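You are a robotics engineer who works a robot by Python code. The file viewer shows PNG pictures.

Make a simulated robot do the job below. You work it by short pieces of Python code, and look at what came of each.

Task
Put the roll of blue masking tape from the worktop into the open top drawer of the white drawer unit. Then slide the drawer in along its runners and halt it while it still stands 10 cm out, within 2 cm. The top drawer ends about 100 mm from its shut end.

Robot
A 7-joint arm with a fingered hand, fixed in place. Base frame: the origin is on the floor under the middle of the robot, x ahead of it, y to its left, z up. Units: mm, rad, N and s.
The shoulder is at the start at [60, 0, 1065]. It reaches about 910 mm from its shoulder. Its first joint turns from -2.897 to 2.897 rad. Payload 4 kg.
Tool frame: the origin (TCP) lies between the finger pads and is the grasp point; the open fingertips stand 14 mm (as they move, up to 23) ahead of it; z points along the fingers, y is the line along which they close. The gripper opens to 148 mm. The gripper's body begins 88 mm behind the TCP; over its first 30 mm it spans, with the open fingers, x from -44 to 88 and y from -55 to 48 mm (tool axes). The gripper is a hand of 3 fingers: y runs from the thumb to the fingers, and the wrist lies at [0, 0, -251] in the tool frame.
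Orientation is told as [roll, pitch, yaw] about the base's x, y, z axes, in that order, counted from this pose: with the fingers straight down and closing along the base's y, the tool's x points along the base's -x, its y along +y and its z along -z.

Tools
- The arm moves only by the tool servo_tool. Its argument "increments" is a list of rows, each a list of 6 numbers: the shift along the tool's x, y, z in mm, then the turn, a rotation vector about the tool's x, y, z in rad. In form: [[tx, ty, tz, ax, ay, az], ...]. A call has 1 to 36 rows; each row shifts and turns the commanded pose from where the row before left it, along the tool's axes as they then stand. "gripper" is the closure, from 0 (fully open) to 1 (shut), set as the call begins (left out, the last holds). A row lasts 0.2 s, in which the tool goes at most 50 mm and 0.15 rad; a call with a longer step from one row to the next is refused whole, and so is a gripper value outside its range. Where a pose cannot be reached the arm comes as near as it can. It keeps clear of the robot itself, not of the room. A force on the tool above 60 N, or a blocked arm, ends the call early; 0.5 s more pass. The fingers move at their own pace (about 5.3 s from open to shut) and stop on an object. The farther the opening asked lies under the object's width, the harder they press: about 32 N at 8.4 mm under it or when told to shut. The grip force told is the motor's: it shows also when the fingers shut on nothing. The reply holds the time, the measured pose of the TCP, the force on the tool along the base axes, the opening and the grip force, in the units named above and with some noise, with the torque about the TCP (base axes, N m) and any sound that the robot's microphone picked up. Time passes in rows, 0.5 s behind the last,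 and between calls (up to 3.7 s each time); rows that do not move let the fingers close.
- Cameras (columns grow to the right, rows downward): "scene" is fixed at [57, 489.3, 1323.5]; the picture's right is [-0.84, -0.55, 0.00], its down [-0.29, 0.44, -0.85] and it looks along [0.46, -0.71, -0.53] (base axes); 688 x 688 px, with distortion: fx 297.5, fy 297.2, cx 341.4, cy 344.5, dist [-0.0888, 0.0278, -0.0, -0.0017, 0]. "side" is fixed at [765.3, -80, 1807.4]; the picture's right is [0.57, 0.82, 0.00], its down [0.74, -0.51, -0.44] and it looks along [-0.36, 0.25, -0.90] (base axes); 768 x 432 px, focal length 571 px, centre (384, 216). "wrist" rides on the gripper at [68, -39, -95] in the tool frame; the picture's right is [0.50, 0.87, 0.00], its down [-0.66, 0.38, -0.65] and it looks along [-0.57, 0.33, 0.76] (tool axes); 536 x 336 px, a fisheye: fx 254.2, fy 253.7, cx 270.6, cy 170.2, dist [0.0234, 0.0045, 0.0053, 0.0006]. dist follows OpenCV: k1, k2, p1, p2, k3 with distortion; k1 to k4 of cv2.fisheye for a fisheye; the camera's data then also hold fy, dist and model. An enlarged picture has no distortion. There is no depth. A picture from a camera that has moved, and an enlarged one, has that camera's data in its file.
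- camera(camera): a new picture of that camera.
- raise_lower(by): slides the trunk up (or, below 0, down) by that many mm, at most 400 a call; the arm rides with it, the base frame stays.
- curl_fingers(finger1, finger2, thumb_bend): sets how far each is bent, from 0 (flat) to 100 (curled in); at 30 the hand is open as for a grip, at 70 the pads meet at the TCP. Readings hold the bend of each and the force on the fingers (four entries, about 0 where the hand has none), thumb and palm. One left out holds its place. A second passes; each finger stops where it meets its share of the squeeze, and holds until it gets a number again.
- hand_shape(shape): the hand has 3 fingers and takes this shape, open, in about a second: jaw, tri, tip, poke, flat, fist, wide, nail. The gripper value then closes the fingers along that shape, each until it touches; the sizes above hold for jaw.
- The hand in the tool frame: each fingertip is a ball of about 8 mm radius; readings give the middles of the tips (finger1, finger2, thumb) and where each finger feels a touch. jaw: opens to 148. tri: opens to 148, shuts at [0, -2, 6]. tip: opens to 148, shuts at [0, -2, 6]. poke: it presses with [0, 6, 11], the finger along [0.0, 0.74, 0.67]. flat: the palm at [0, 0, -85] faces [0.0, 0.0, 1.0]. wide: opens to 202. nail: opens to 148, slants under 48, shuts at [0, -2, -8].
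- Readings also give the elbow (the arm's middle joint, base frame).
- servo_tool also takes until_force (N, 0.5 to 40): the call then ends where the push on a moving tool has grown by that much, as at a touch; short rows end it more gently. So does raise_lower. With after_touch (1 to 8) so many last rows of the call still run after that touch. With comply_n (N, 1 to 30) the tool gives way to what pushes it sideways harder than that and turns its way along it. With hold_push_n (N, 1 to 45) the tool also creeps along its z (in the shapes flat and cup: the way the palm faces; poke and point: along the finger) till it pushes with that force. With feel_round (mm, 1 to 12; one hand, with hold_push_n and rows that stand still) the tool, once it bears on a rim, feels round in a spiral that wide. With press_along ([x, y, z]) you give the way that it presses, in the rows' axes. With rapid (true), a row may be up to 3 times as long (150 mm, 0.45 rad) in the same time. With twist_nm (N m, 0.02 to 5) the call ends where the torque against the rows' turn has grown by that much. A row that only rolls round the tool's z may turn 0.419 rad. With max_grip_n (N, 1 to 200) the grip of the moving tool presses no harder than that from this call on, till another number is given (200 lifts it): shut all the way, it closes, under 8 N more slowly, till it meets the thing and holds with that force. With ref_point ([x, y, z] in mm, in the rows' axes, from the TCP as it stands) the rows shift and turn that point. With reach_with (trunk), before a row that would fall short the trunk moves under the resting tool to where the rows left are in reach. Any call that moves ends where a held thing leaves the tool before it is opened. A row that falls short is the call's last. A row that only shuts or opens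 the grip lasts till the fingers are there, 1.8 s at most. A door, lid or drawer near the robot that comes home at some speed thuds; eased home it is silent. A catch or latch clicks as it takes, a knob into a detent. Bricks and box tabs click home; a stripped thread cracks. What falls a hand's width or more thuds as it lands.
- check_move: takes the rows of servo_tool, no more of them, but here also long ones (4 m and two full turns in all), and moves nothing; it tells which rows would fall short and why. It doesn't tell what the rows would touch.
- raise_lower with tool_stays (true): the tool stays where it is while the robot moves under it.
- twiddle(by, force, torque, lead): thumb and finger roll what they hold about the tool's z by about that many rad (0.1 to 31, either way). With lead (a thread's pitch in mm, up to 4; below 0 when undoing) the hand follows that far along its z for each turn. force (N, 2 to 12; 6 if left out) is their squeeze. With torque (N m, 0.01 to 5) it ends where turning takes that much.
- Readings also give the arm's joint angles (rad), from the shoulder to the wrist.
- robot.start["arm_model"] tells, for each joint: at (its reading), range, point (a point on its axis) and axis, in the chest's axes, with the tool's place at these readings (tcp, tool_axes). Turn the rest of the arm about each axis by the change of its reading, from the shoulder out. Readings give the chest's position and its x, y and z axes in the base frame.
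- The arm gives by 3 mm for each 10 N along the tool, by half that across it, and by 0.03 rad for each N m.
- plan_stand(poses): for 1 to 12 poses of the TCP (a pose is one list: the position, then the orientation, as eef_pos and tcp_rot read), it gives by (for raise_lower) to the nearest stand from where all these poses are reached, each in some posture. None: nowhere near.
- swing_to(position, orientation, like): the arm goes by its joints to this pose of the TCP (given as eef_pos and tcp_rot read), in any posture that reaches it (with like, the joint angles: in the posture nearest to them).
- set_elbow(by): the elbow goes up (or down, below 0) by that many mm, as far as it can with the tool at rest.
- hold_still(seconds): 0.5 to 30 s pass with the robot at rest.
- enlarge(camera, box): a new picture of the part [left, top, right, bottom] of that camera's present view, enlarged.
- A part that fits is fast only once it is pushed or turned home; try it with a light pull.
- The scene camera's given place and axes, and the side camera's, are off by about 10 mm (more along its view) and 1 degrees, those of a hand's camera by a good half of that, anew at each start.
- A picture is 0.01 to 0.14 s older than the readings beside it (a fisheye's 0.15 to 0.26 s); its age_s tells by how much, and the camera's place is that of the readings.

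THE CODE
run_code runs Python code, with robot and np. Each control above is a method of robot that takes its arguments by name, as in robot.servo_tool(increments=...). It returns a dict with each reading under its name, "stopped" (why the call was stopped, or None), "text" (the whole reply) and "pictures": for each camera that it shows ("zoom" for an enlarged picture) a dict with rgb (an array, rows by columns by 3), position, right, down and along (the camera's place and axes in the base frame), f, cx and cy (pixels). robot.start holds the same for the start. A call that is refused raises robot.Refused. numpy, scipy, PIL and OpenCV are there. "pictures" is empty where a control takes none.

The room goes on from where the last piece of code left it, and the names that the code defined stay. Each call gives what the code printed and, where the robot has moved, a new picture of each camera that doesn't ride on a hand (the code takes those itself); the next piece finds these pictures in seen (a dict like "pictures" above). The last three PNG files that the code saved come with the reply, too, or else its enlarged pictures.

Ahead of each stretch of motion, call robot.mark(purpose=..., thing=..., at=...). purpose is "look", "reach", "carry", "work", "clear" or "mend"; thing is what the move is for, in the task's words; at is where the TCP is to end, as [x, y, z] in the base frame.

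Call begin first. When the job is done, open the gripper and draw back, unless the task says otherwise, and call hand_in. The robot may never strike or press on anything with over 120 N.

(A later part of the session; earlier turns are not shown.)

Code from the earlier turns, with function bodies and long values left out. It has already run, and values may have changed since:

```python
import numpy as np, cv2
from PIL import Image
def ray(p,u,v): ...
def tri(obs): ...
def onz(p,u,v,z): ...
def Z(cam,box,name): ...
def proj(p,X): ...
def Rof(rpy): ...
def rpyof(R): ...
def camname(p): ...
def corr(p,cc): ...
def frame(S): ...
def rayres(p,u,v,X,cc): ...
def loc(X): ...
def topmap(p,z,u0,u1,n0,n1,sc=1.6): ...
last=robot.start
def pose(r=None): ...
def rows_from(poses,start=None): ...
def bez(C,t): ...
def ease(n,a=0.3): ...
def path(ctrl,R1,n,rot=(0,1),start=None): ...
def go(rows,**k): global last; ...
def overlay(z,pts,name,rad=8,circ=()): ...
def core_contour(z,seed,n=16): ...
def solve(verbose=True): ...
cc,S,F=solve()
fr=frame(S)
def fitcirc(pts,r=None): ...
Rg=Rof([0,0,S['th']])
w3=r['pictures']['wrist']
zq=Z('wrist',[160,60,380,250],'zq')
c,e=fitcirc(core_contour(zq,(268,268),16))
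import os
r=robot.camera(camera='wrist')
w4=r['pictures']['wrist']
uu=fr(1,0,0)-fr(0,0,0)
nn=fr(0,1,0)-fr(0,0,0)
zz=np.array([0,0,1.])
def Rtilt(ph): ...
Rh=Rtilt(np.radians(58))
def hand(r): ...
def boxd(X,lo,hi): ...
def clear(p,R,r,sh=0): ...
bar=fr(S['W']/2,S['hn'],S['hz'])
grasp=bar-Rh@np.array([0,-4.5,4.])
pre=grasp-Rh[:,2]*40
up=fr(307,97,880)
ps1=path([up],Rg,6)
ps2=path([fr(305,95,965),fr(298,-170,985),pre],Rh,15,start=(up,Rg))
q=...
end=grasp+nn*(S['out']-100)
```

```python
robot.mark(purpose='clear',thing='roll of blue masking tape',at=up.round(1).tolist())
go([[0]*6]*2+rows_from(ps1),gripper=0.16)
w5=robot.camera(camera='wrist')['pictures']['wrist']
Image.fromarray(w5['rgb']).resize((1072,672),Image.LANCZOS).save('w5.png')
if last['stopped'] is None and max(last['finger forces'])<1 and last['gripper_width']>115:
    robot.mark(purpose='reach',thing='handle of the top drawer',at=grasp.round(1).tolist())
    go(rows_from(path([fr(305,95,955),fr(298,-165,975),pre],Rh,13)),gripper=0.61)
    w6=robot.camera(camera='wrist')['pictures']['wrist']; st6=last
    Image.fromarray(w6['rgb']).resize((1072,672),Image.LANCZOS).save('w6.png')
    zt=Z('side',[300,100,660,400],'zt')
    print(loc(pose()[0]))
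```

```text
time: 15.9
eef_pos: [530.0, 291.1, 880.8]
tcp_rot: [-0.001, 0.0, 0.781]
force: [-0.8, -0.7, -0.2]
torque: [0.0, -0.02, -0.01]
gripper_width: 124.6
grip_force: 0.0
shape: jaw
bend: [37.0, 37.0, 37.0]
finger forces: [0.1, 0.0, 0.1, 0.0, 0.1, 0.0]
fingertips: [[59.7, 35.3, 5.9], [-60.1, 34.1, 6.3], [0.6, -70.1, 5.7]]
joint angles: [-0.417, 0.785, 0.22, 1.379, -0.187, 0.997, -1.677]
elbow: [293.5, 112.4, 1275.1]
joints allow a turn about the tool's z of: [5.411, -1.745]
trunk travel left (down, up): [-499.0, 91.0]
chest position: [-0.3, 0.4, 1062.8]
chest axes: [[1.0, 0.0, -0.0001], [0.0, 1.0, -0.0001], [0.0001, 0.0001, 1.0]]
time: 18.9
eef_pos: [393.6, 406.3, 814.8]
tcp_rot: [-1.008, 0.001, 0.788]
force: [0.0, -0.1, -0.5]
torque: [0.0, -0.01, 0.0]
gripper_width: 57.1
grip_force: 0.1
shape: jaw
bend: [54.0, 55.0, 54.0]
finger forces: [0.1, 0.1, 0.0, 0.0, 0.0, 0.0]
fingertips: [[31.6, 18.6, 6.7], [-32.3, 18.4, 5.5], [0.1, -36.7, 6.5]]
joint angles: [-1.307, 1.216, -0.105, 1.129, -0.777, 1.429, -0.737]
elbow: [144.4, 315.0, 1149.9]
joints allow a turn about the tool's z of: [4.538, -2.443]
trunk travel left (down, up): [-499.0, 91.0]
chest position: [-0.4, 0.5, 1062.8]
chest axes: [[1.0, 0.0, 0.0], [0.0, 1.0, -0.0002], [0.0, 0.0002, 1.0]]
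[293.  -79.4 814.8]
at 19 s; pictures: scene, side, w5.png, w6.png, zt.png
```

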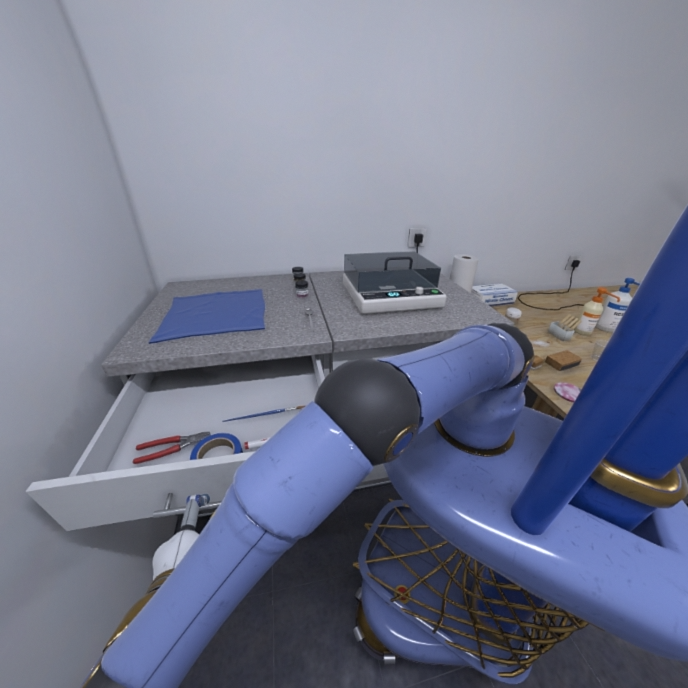

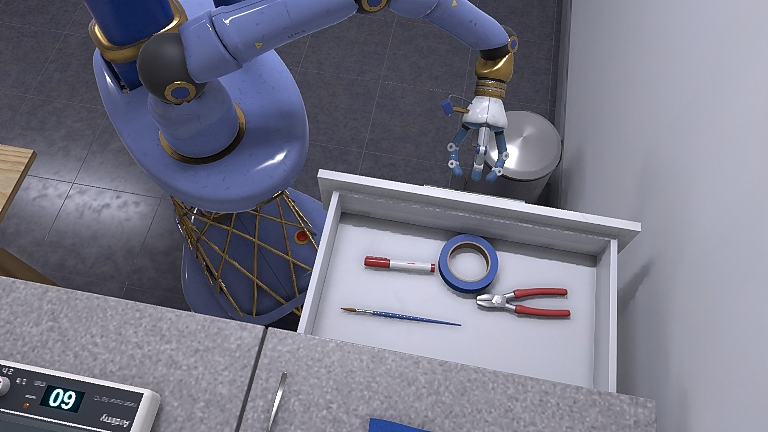

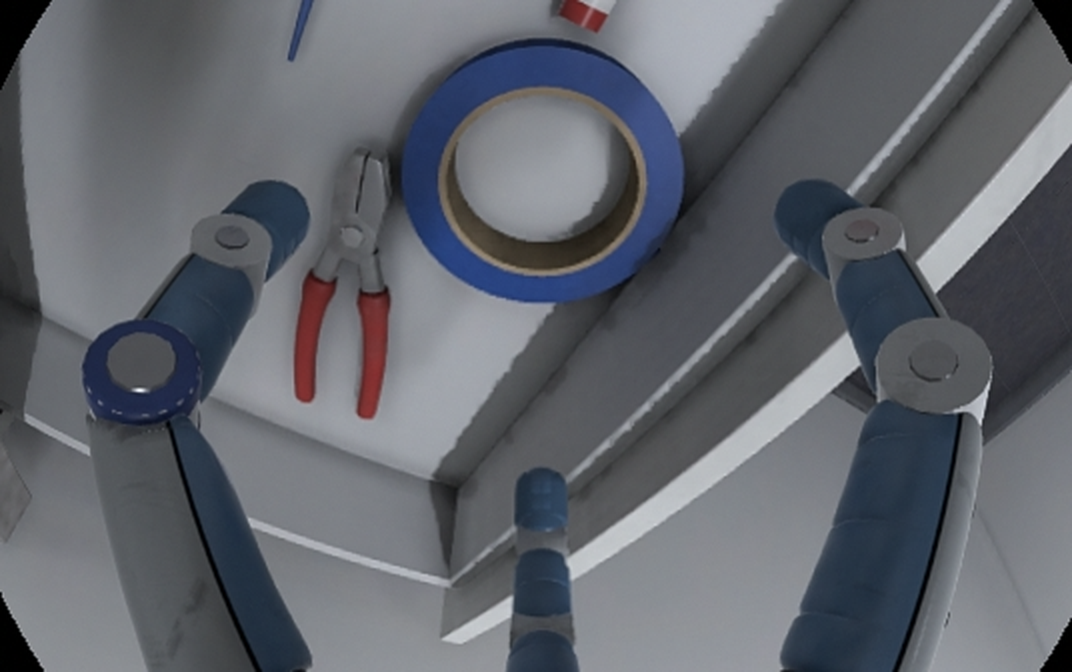

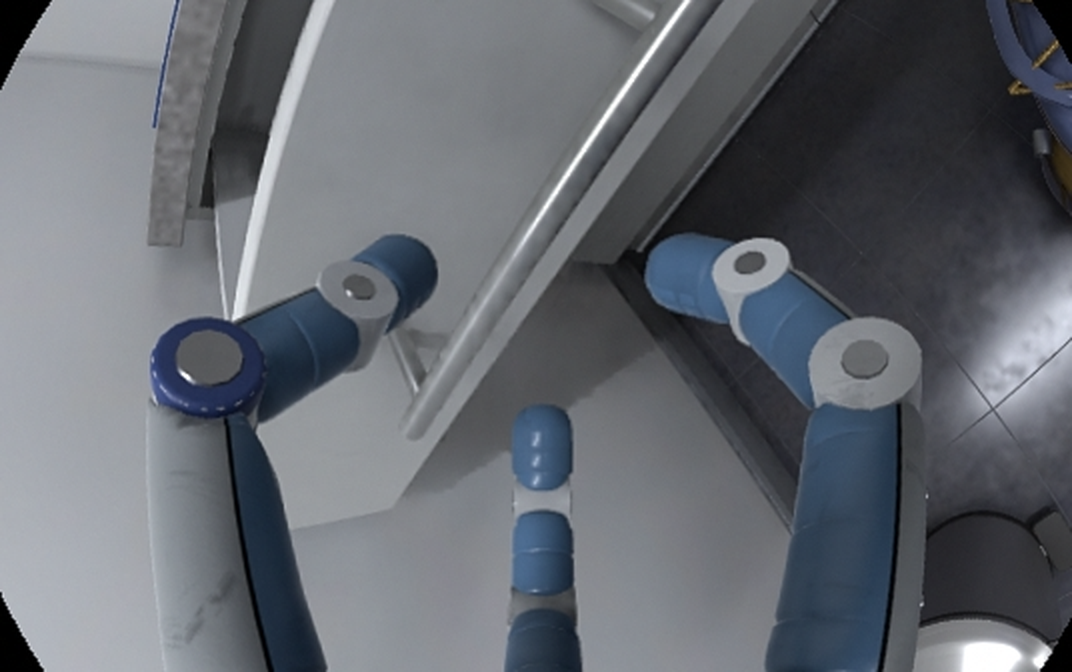

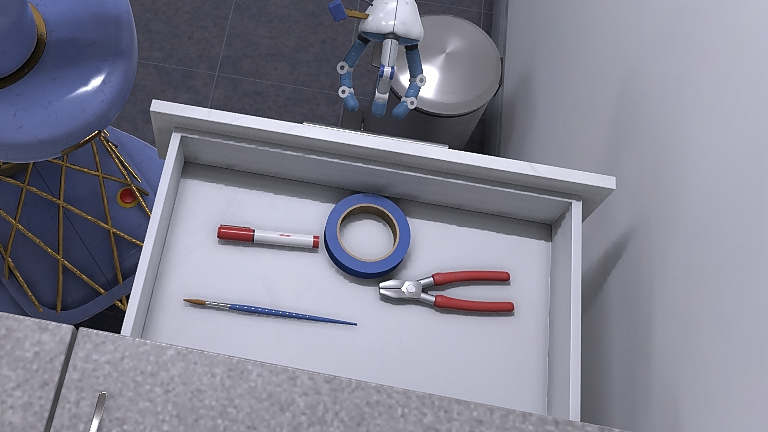

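```python
r=robot.camera(camera='wrist'); w6=r['pictures']['wrist']; print(r['text'])
q=corr(w6,cc); im=np.array(Image.fromarray(w6['rgb']).resize((1072,672),Image.LANCZOS))
for a in np.linspace(S['W']/2-S['hl'],S['W']/2+S['hl'],21):
    u=proj(q,fr(a,S['hn'],S['hz']))*2+.5; cv2.circle(im,tuple(int(round(k)) for k in u),2,(255,0,0),-1)
for X in (fr(S['W'],0,S['zb']),fr(S['W']/2+S['hp'],0,S['hz']),fr(S['hu'],S['gn'],S['zw']),fr(300,0,S['zt']),fr(300,0,S['zb'])):
    u=proj(q,X)*2+.5; cv2.circle(im,tuple(int(round(k)) for k in u),3,(0,255,0),-1)
Image.fromarray(im).save('w6.png')
p,R=pose(); t6=[p+R@np.array(t) for t in last['fingertips']]
zu=Z('side',[410,130,550,220],'zu'); overlay(zu,t6+[bar],'zu')
```

```text
taken
zu [282.3 207.3]
zu [434.5 229.5]
zu [366.3 222.9]
zu [353.7 313.2]
at 19 s; pictures: w6.png, zu.png
```

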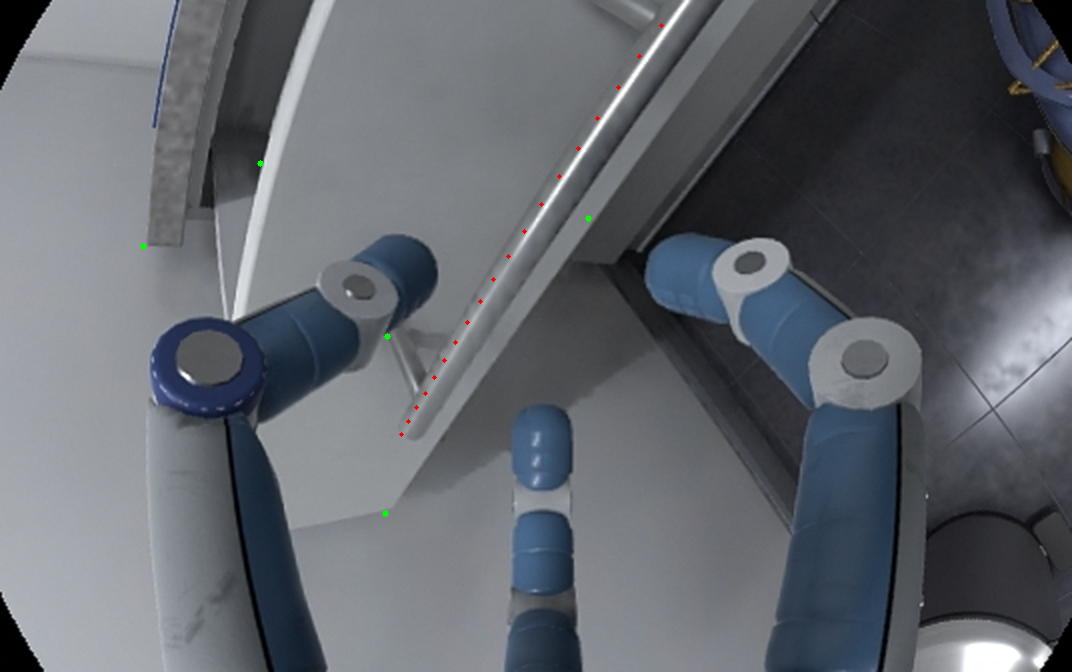

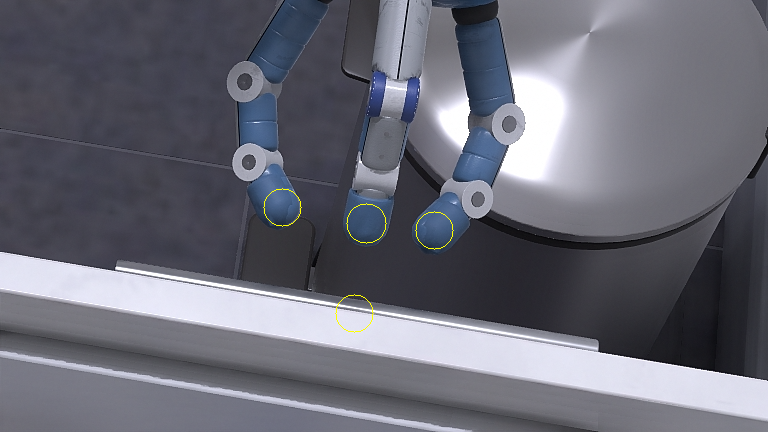

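```python
bar=fr(S['W']/2,S['hn'],S['hz']-2); grasp=bar-Rh@np.array([0,-4.5,4.])
robot.mark(purpose='reach',thing='handle of the top drawer',at=grasp.round(1).tolist())
go(rows_from(path([grasp],Rh,5)))
print(loc(pose()[0]),loc(grasp))
if last['stopped'] is None and np.linalg.norm(last['force'])<3:
    go([[0]*6]*2,gripper=1.0,max_grip_n=25)
print(loc(pose()[0]))
w7=robot.camera(camera='wrist')['pictures']['wrist']; st7=last
Image.fromarray(w7['rgb']).resize((1072,672),Image.LANCZOS).save('w7.png')
zv=Z('side',[300,155,480,285],'zv')
```

```text
time: 20.4
eef_pos: [423.6, 384.5, 794.0]
tcp_rot: [-1.017, 0.004, 0.789]
force: [-0.3, -0.3, -0.1]
torque: [-0.04, 0.0, -0.01]
gripper_width: 57.1
grip_force: 0.0
shape: jaw
bend: [54.0, 55.0, 54.0]
finger forces: [0.0, 0.1, 0.0, 0.0, 0.0, 0.0]
fingertips: [[31.6, 18.6, 6.7], [-32.3, 18.4, 5.5], [0.1, -36.7, 6.5]]
joint angles: [-1.262, 1.244, -0.126, 1.159, -0.803, 1.358, -0.728]
elbow: [166.3, 313.3, 1135.6]
joints allow a turn about the tool's z of: [4.538, -2.443]
trunk travel left (down, up): [-499.0, 91.0]
chest position: [-0.3, 0.6, 1062.8]
chest axes: [[1.0, 0.0, -0.0001], [0.0, 1.0, -0.0003], [0.0001, 0.0003, 1.0]]
[298.7 -42.8 794. ] [296.6 -44.2 793. ]
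time: 23.1
eef_pos: [424.3, 382.8, 792.1]
tcp_rot: [-1.016, 0.003, 0.786]
force: [2.7, -2.2, -0.6]
mean force: [0.13, -0.41, 0.25]
torque: [0.03, 0.02, 0.0]
gripper_width: 10.0
grip_force: 24.9
shape: jaw
bend: [71.0, 71.0, 65.0]
finger forces: [0.0, 0.1, 0.0, 0.0, 19.6, 0.0]
fingertips: [[5.2, 3.3, 4.7], [-5.7, 4.0, 4.5], [0.7, -15.3, 4.5]]
touch: [-, -, [-0.5, -10.6, 3.6]]
joint angles: [-1.26, 1.244, -0.126, 1.162, -0.805, 1.353, -0.726]
elbow: [166.3, 313.3, 1135.6]
joints allow a turn about the tool's z of: [4.538, -2.443]
trunk travel left (down, up): [-499.0, 91.0]
chest position: [0.0, 0.5, 1062.7]
chest axes: [[1.0, -0.0004, -0.0004], [0.0004, 1.0, -0.0002], [0.0004, 0.0002, 1.0]]
[298.  -41.1 792.1]
at 23 s; pictures: scene, side, w7.png, zv.png
```

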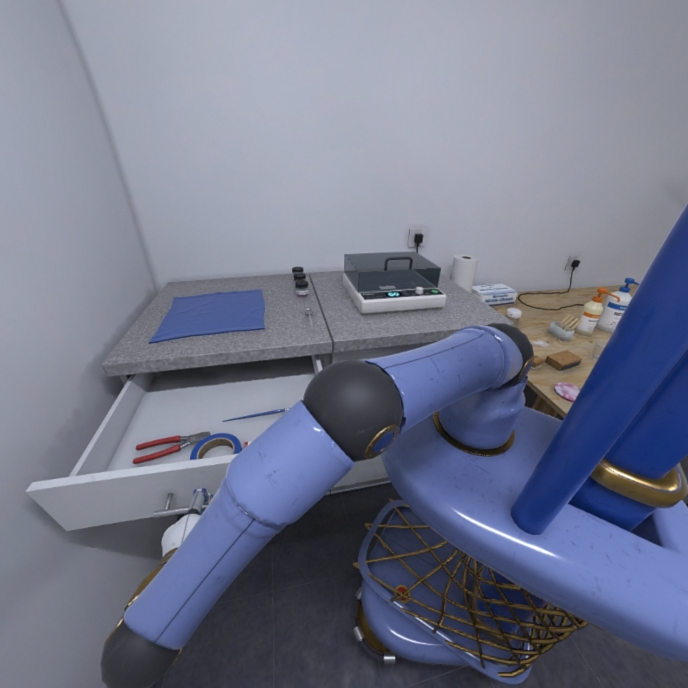

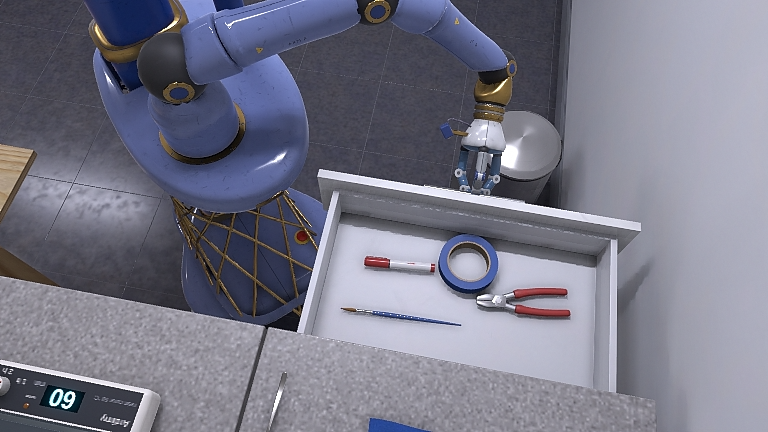

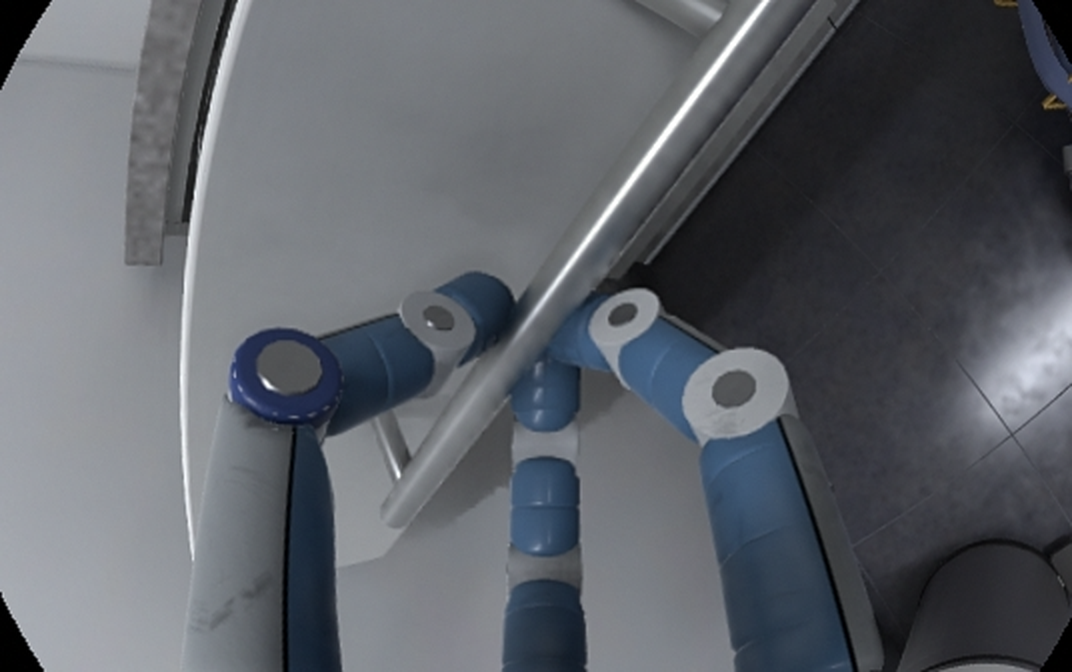

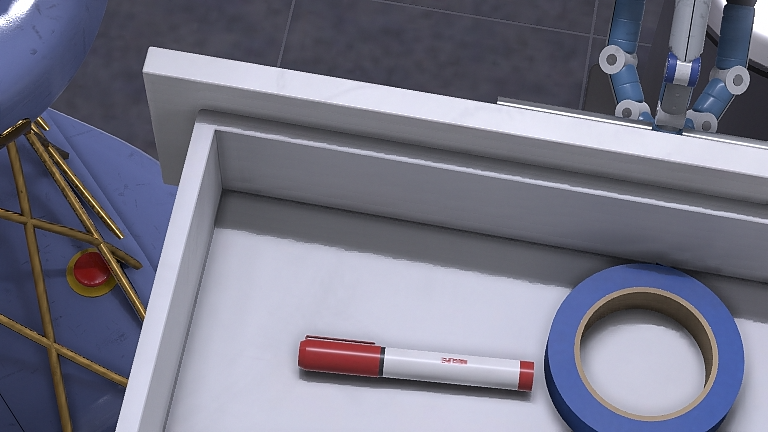

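```python
p,_=pose(); Rc=Rof([-1.0165,0.0035,0.7875]); D=S['out']-100
endp=p+nn*D; p_start=p.copy()
rows=rows_from([(p+nn*D*e,Rc) for e in ease(26,0.4)],start=(p,Rc))
ck=robot.check_move(increments=rows)['text']; print(ck); assert 'every row is in reach' in ck
robot.mark(purpose='work',thing='top drawer',at=endp.round(1).tolist())
go(rows,comply_n=10)
print(loc(pose()[0]),loc(pose()[0])-loc(p_start))
w8=robot.camera(camera='wrist')['pictures']['wrist']; st8=last
Image.fromarray(w8['rgb']).resize((1072,672),Image.LANCZOS).save('w8.png')
zw=Z('side',[240,260,440,390],'zw'); zx=Z('side',[440,290,680,430],'zx')
```

```text
every row is in reach
fingertips at the last pose, as now bent (base frame): [[597.0, 206.0, 788.0], [605.0, 214.0, 788.0], [608.0, 202.0, 805.0]]
time: 28.6
eef_pos: [597.7, 212.1, 790.5]
tcp_rot: [-1.015, 0.004, 0.789]
force: [-5.6, 0.7, -6.4]
torque: [-0.05, -0.06, -0.03]
gripper_width: 8.6
grip_force: 25.2
shape: jaw
bend: [71.0, 71.0, 67.0]
finger forces: [2.9, 1.1, 0.1, 0.0, 0.0, 0.0]
fingertips: [[4.0, 2.6, 5.3], [-6.1, 3.1, 3.6], [0.5, -6.5, 1.4]]
touch: [[19.3, 5.5, -8.6], [-21.5, 5.1, -9.1], -]
joint angles: [-0.946, 1.162, -0.295, 1.422, -1.012, 0.929, -0.759]
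elbow: [255.3, 257.7, 1165.1]
joints allow a turn about the tool's z of: [5.061, -2.269]
trunk travel left (down, up): [-499.0, 91.0]
chest position: [0.0, 0.9, 1062.7]
chest axes: [[1.0, 0.0, -0.0005], [0.0, 1.0, -0.0006], [0.0005, 0.0006, 1.0]]
[299.5 202.2 790.5] [  1.5 243.3  -1.6]
at 29 s; pictures: scene, side, w8.png, zw.png, zx.png
```

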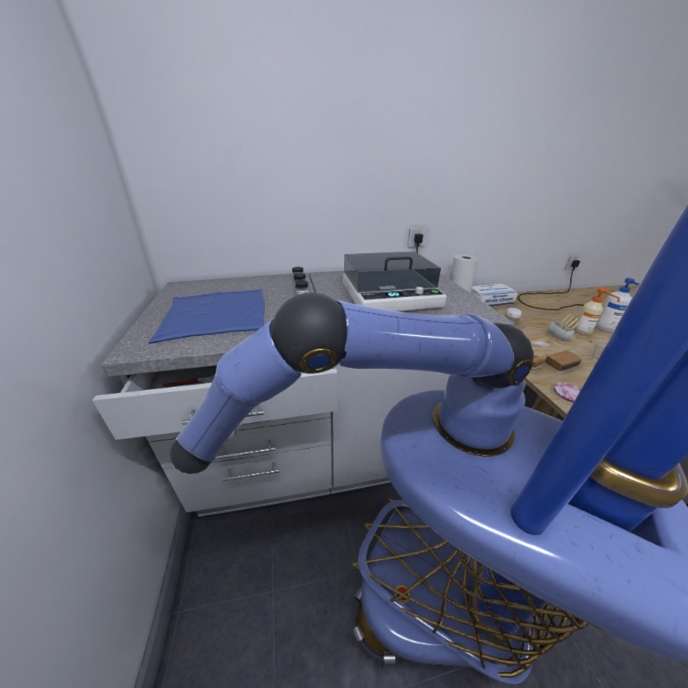

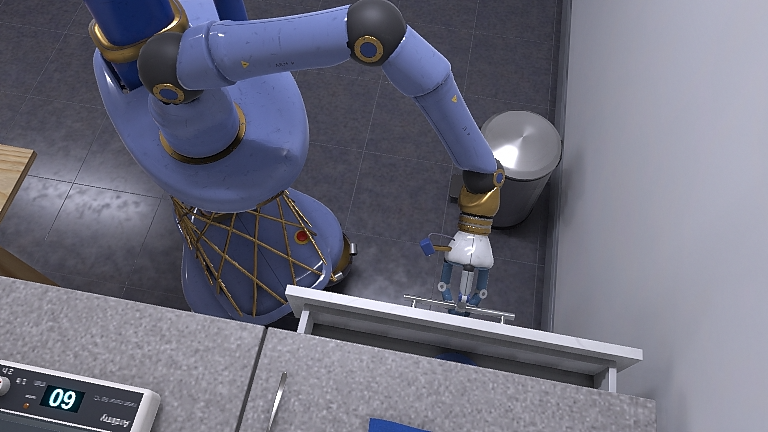

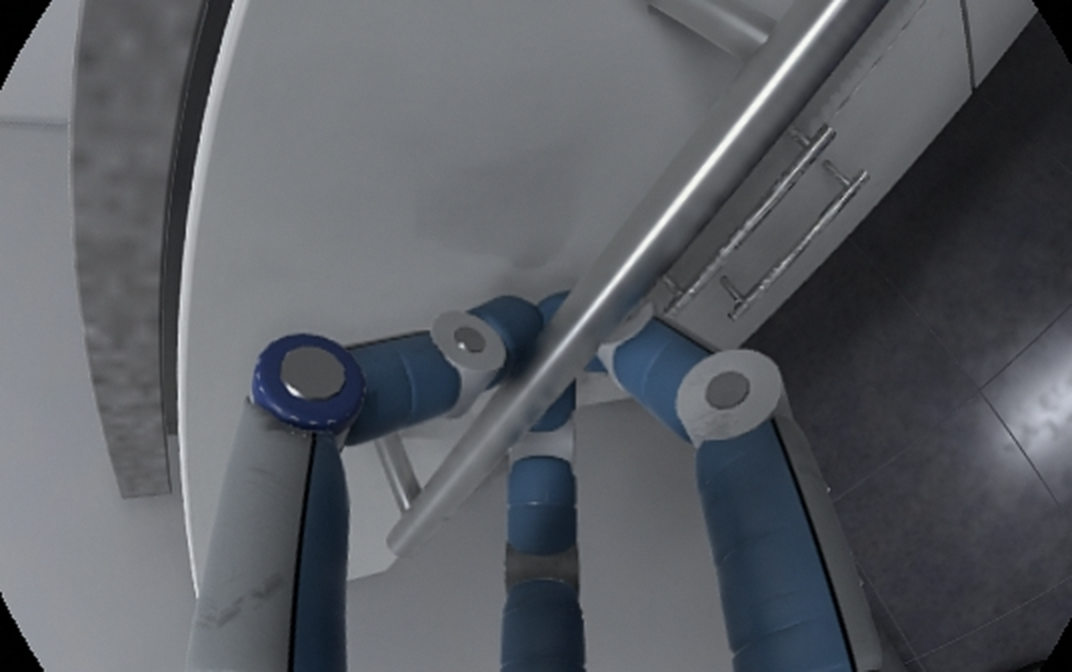

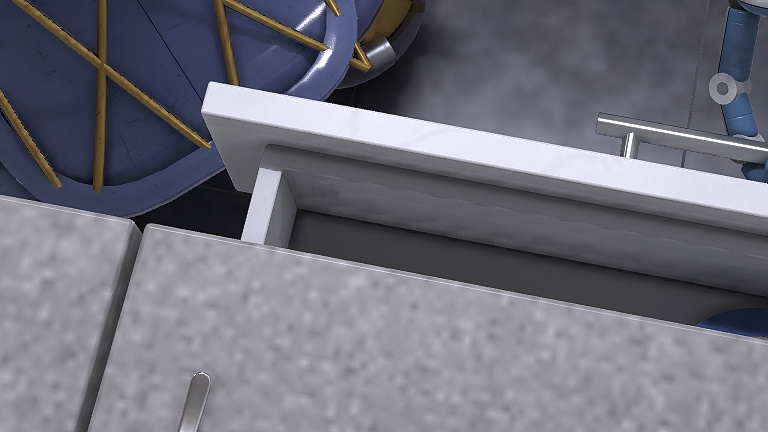

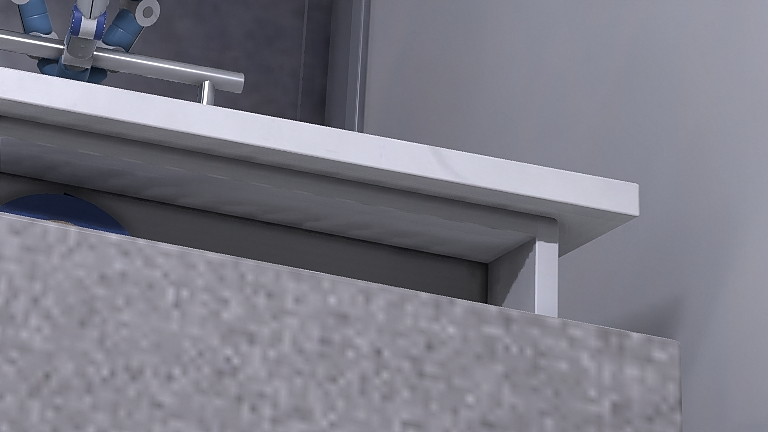

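```python
for nm,z,u,v in (('A',zw,210,82),('B',zw,201,112),('C',zx,638,183),('D',zx,639,215)):
    print(nm,loc(onz(corr(z,cc),u,v,S['zt'])))
ya=Z('scene',[85,360,245,520],'ya'); yb=Z('scene',[200,355,360,515],'yb'); yc=Z('wrist',[310,20,500,200],'yc')
```

```text
A [  0.1 232.3 866.6]
B [ -0.2 248.7 866.6]
C [592.6 231.4 866.6]
D [592.8 248.4 866.6]
at 29 s; pictures: ya.png, yb.png, yc.png
```

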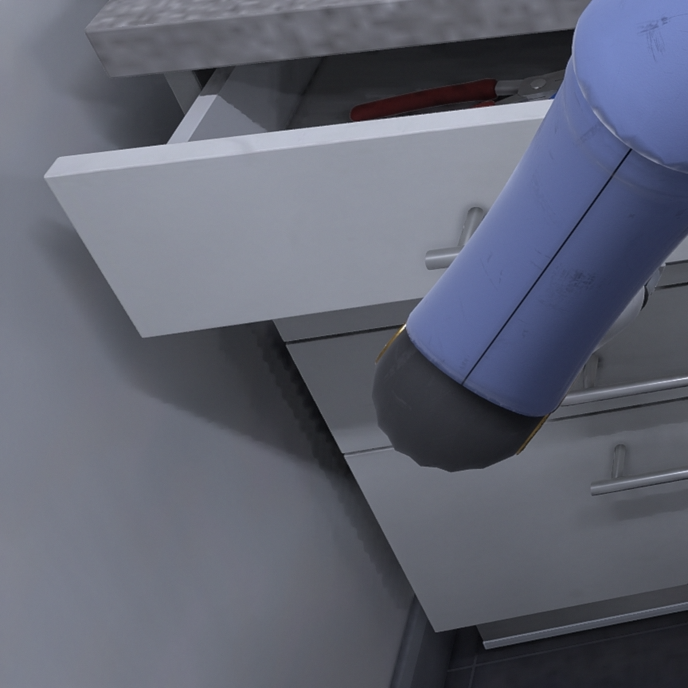

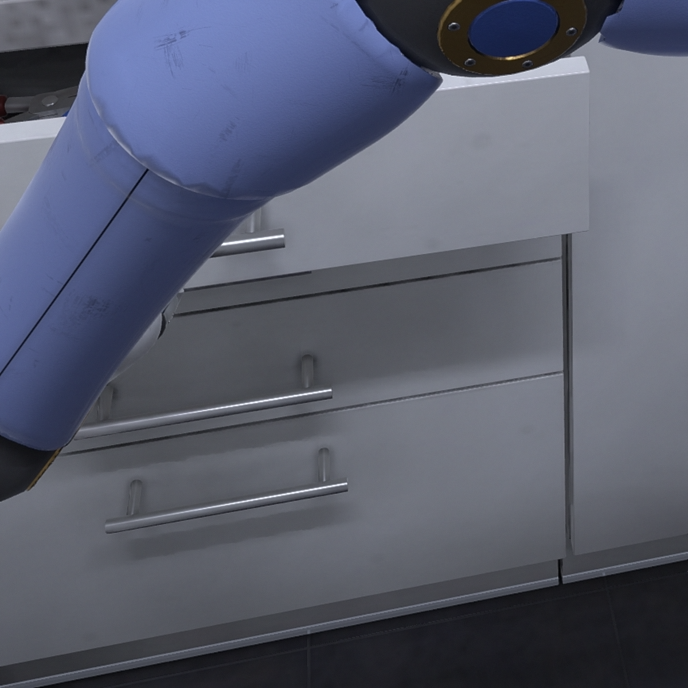

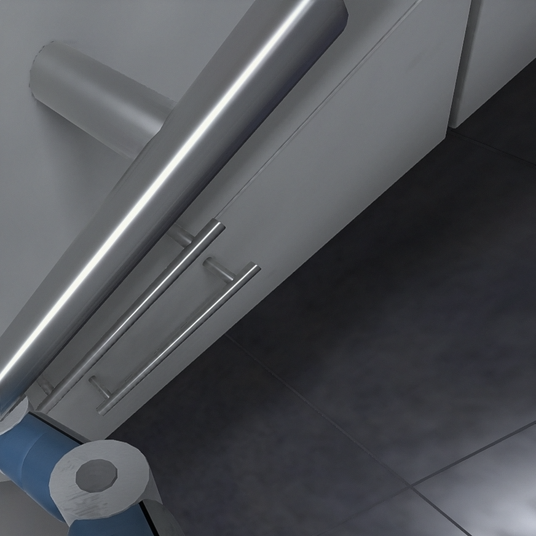

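```python
def onu(p,u,v,uval):
    o,d=ray(corr(p,cc),u,v); t=(uval-(o-fr(0,0,0))@uu)/(d@uu); return loc(o+d*t)
W=S['W']
print('top drawer left corners',onu(ya,45,177,W),onu(ya,143,337,W))
print('lower drawers left corners',onu(ya,286,343,W),onu(ya,343,454,W),onu(ya,436,632,W))
print('top drawer right',loc(onz(corr(yb,cc),589,72,S['zt'])),loc(onz(corr(yb,cc),589,231,S['zb'])))
print('handles',loc(tri([(corr(yb,cc),332,393),(corr(yc,cc),221,223)])[0]),loc(tri([(corr(yb,cc),348,487),(corr(yc,cc),257,266)])[0]),loc(tri([(corr(yb,cc),106,527),(corr(yc,cc),100,413)])[0]))
print('top handle',onu(ya,427,260,W/2+100),onu(ya,591,489,W/2+100))
```

```text
top drawer left corners [593.2 233.1 866.3] [593.2 232.9 728.4]
lower drawers left corners [593.2 349.7 582.3] [593.2 349.  441. ] [593.2 349.8 155.7]
top drawer right [ -0.1 232.2 866.6] [ -0.2 231.6 728.4]
handles [196.7 311.1 509.2] [196.7 313.1 382.2] [397.5 315.2 381.5]
top handle [396.6 193.7 798.1] [396.6 309.8 389.9]
at 29 s; pictures: none, as the robot has not moved
```

```python
p,_=pose(); p_start=p.copy(); Rc=Rof([-1.0155,0.004,0.788])
robot.mark(purpose='work',thing='top drawer',at=(p+nn*17).round(1).tolist())
go(rows_from([(p+nn*17*e,Rc) for e in ease(6,0.4)],start=(p,Rc)))
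print(loc(pose()[0]),loc(pose()[0])-loc(p_start))
w9=robot.camera(camera='wrist')['pictures']['wrist']
Image.fromarray(w9['rgb']).resize((1072,672),Image.LANCZOS).save('w9.png')
zw=Z('side',[240,260,440,390],'zw'); ya=Z('scene',[85,360,245,520],'ya')
```

```text
time: 30.0
eef_pos: [610.6, 197.5, 789.3]
tcp_rot: [-1.015, 0.002, 0.789]
force: [-4.3, 1.2, -5.8]
torque: [-0.06, -0.06, 0.01]
gripper_width: 8.6
grip_force: 24.9
shape: jaw
bend: [71.0, 71.0, 67.0]
finger forces: [3.1, 1.2, 0.0, 0.0, 0.0, 0.1]
fingertips: [[4.0, 2.6, 5.3], [-6.1, 3.1, 3.6], [0.5, -6.5, 1.4]]
touch: [[19.2, 4.5, -8.9], [-20.7, 4.3, -8.8], -]
joint angles: [-0.918, 1.166, -0.305, 1.419, -1.025, 0.902, -0.768]
elbow: [263.2, 248.8, 1163.5]
joints allow a turn about the tool's z of: [5.061, -2.269]
trunk travel left (down, up): [-499.0, 91.0]
chest position: [0.1, 0.9, 1062.7]
chest axes: [[1.0, 0.0, -0.0005], [0.0, 1.0, -0.0006], [0.0005, 0.0006, 1.0]]
[298.2 221.7 789.3] [-1.3 19.5 -1.2]
at 30 s; pictures: scene, side, w9.png, zw.png, ya.png
```

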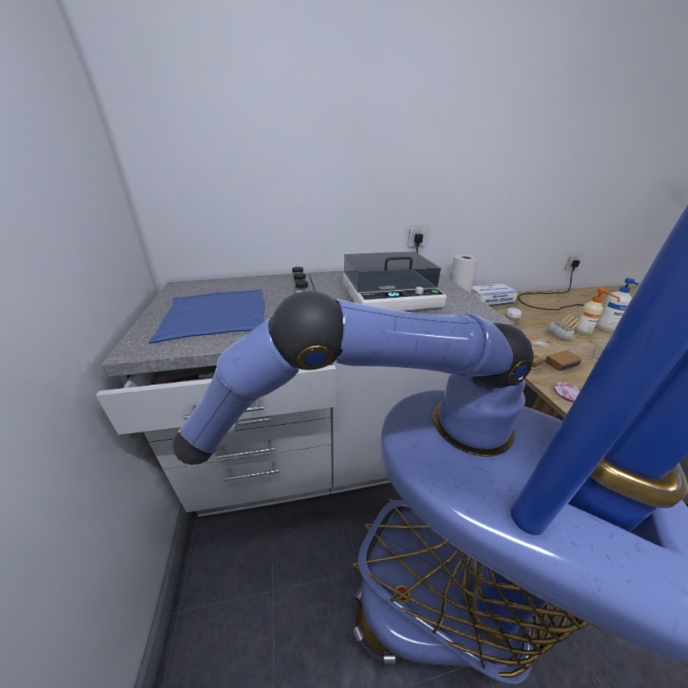

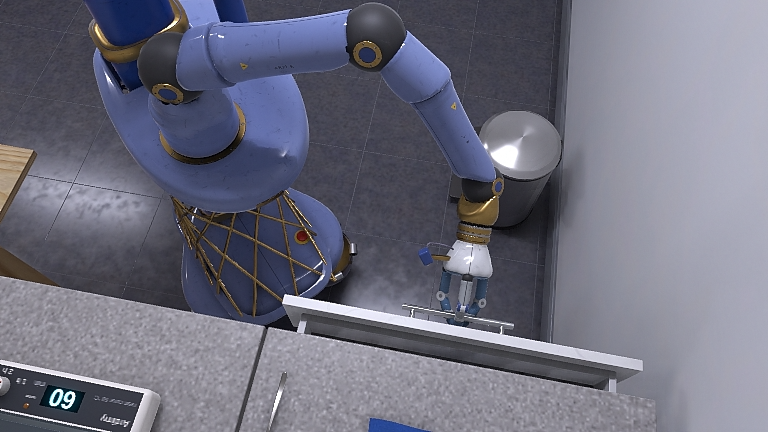

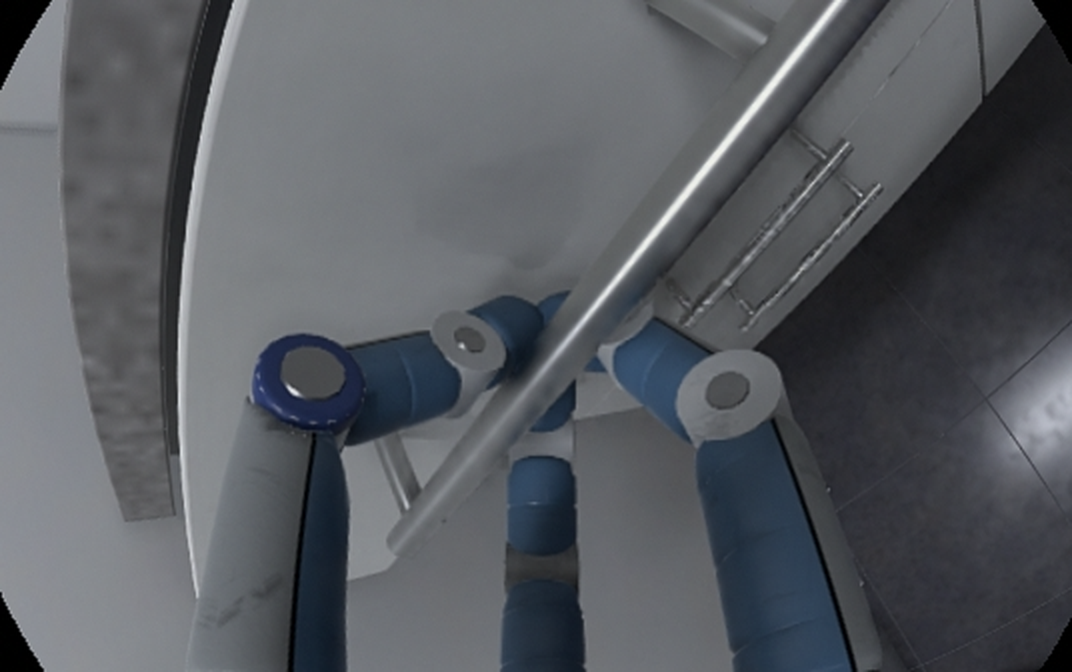

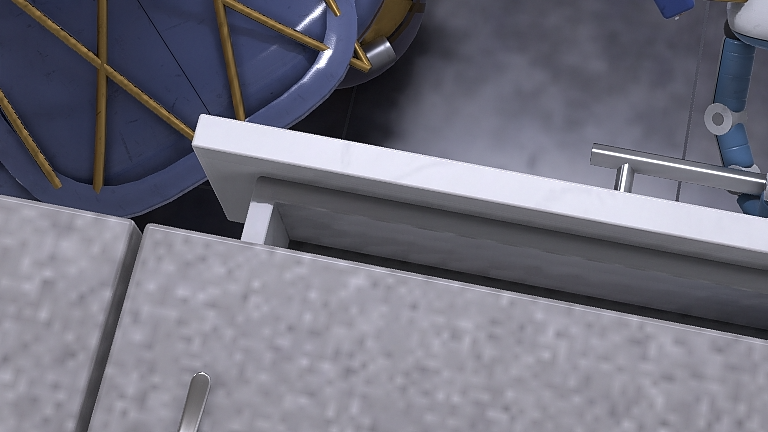

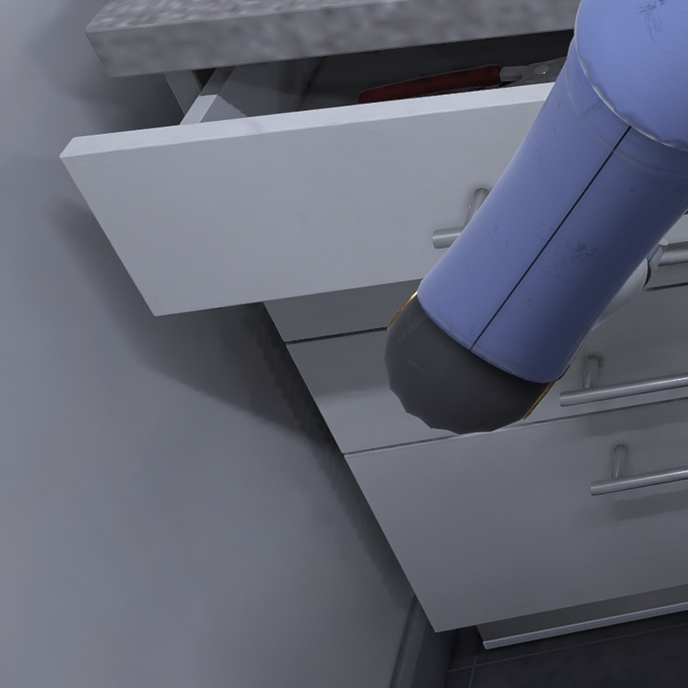

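```python
a=loc(onz(corr(zw,cc),201,114,S['zt'])); b=onu(ya,61,156,W); print(a,b,'out',349-a[1],349.5-b[1])
assert abs(349-a[1]-100)<6
p,_=pose(); back=p-nn*11-Rc[:,2]*130
robot.mark(purpose='clear',thing='handle of the top drawer',at=back.round(1).tolist())
ds=np.cumsum([0,0.3,0.8,1.2,1.4,1.5,1.5,1.5,1.5,1.3])
go(rows_from([(p-nn*d,Rc) for d in ds],start=(p,Rc)),gripper=0.6)
print(loc(pose()[0]))
if last['stopped'] is None and last['gripper_width']>52 and np.linalg.norm(last['force'])<3:
    go([[0,0,-float(d),0,0,0] for d in np.diff(np.r_[0,ease(11)*130])],gripper=0.0)
zw=Z('side',[240,260,440,390],'zw'); ya=Z('scene',[85,360,245,520],'ya'); yd=Z('scene',[90,240,370,520],'yd')
```

```text
[  0.1 249.7 866.6] [593.2 251.2 866.4] out 99.30000000000001 98.30000000000001
time: 33.9
eef_pos: [604.5, 205.7, 794.0]
tcp_rot: [-1.015, 0.002, 0.789]
force: [-0.1, 0.1, -1.2]
torque: [0.01, 0.0, 0.03]
gripper_width: 59.7
grip_force: 0.1
shape: jaw
bend: [54.0, 54.0, 54.0]
finger forces: [0.0, 0.0, 0.1, 0.0, 0.0, 0.0]
fingertips: [[32.4, 19.0, 6.5], [-32.9, 18.7, 5.9], [-0.3, -38.5, 5.9]]
joint angles: [-0.932, 1.161, -0.298, 1.419, -1.018, 0.922, -0.768]
elbow: [261.9, 254.5, 1168.8]
joints allow a turn about the tool's z of: [5.061, -2.269]
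trunk travel left (down, up): [-499.0, 91.0]
chest position: [-0.3, 0.5, 1062.8]
chest axes: [[1.0, 0.0, -0.0001], [0.0, 1.0, -0.0002], [0.0001, 0.0002, 1.0]]
[299.7 211.6 794. ]
time: 36.5
eef_pos: [524.5, 285.4, 863.3]
tcp_rot: [-1.017, -0.001, 0.79]
force: [-0.9, -0.2, 0.4]
torque: [0.0, 0.01, -0.01]
gripper_width: 147.3
grip_force: 0.2
shape: jaw
bend: [30.0, 30.0, 30.0]
finger forces: [0.1, 0.0, 0.1, 0.0, 0.1, 0.0]
fingertips: [[71.2, 41.6, 5.6], [-70.8, 40.7, 5.0], [-0.4, -82.0, 6.4]]
joint angles: [-1.093, 1.002, -0.223, 1.457, -0.922, 1.138, -0.805]
elbow: [204.7, 264.2, 1214.7]
joints allow a turn about the tool's z of: [5.061, -2.269]
trunk travel left (down, up): [-499.0, 91.0]
chest position: [-0.4, 0.5, 1062.8]
chest axes: [[1.0, 0.0, 0.0], [0.0, 1.0, -0.0002], [0.0, 0.0002, 1.0]]
at 37 s; pictures: scene, side, zw.png, ya.png, yd.png
```

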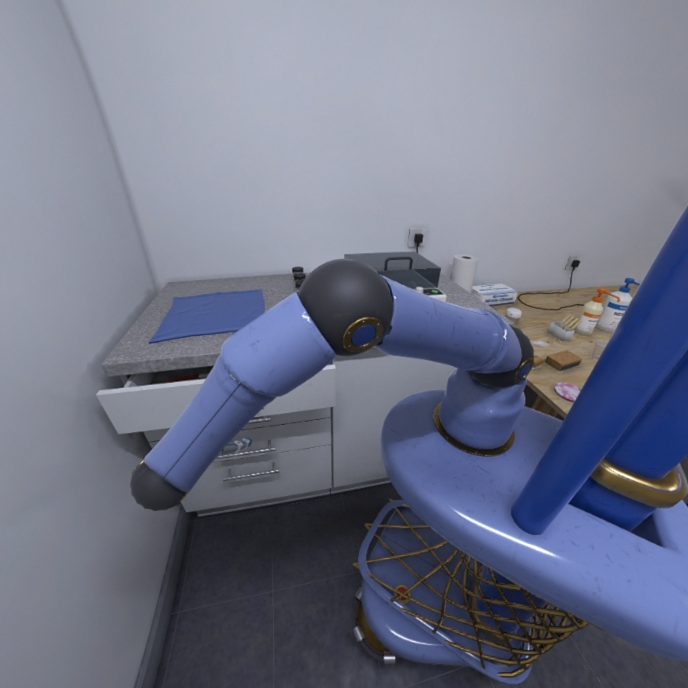

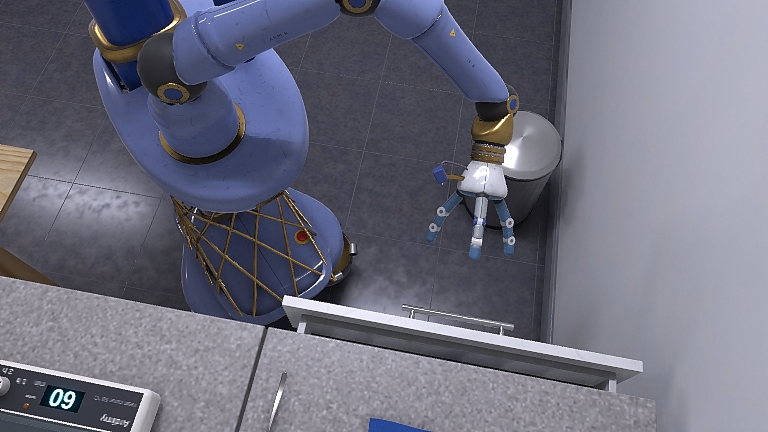

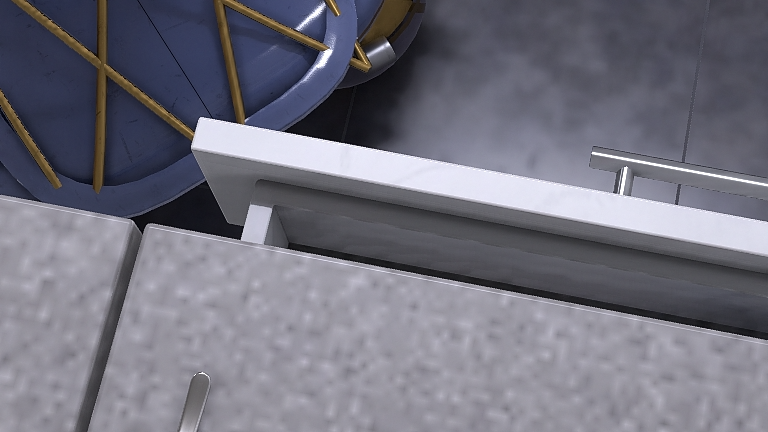

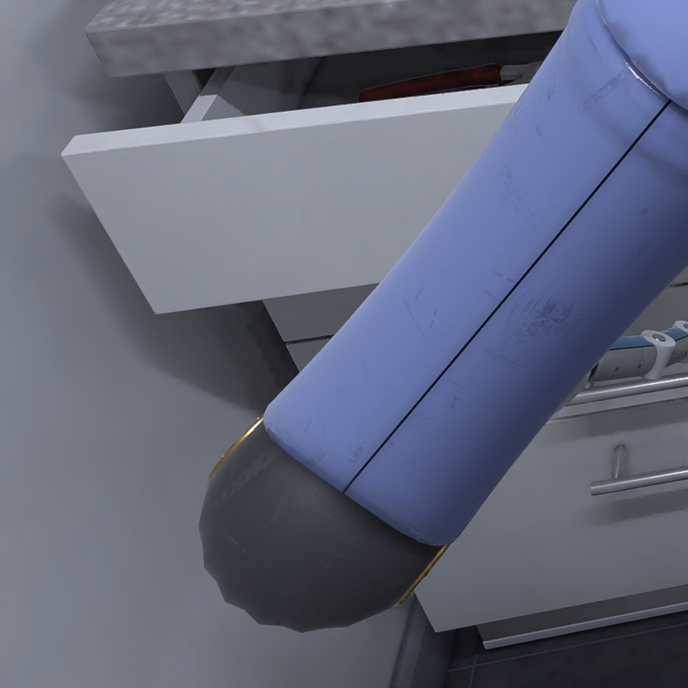

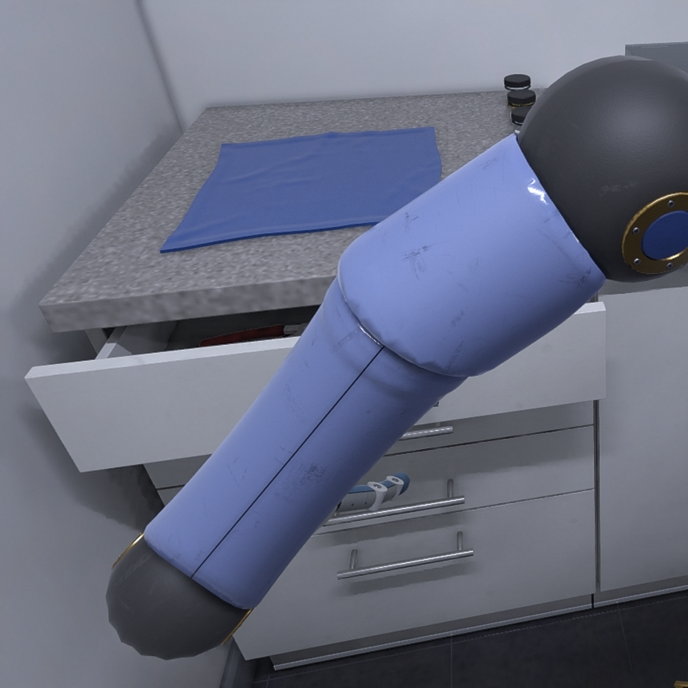

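```python
a=loc(onz(corr(zw,cc),200,117,S['zt'])); b=onu(ya,62,154,W); print('out',349-a[1],349.5-b[1])
zw2=Z('side',[240,260,440,390],'zw2')
w=robot.camera(camera='wrist')['pictures']['wrist']; Image.fromarray(w['rgb']).resize((1072,672),Image.LANCZOS).save('w10.png')
```

```text
out 97.69999999999999 96.9
at 37 s; pictures: zw2.png, w10.png
```

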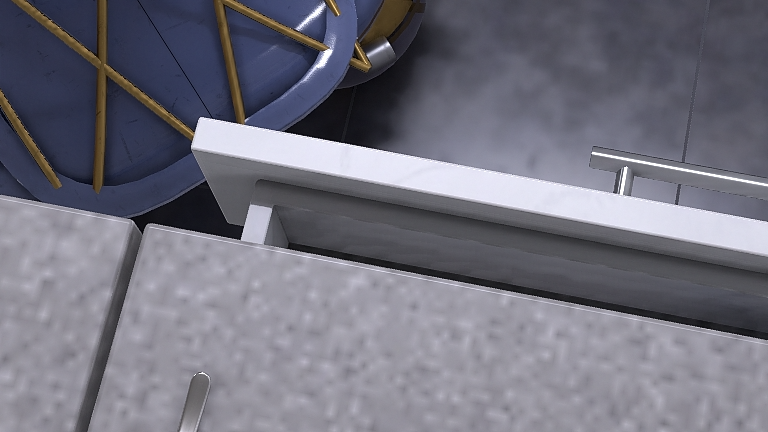

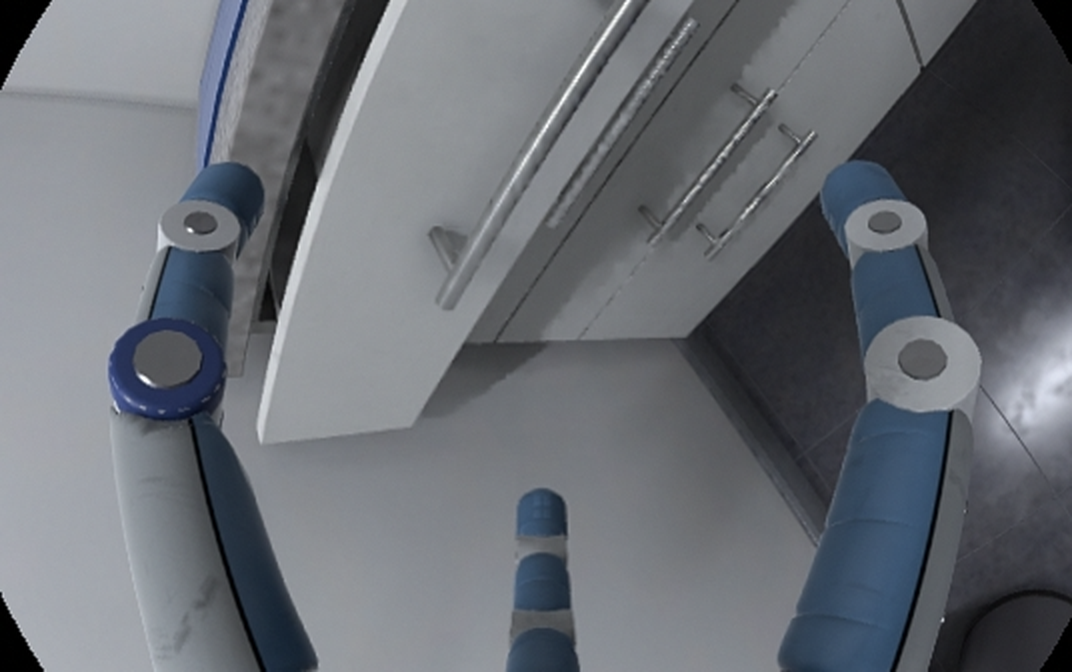

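Request:
hand_in()

```text
Handed in.
```

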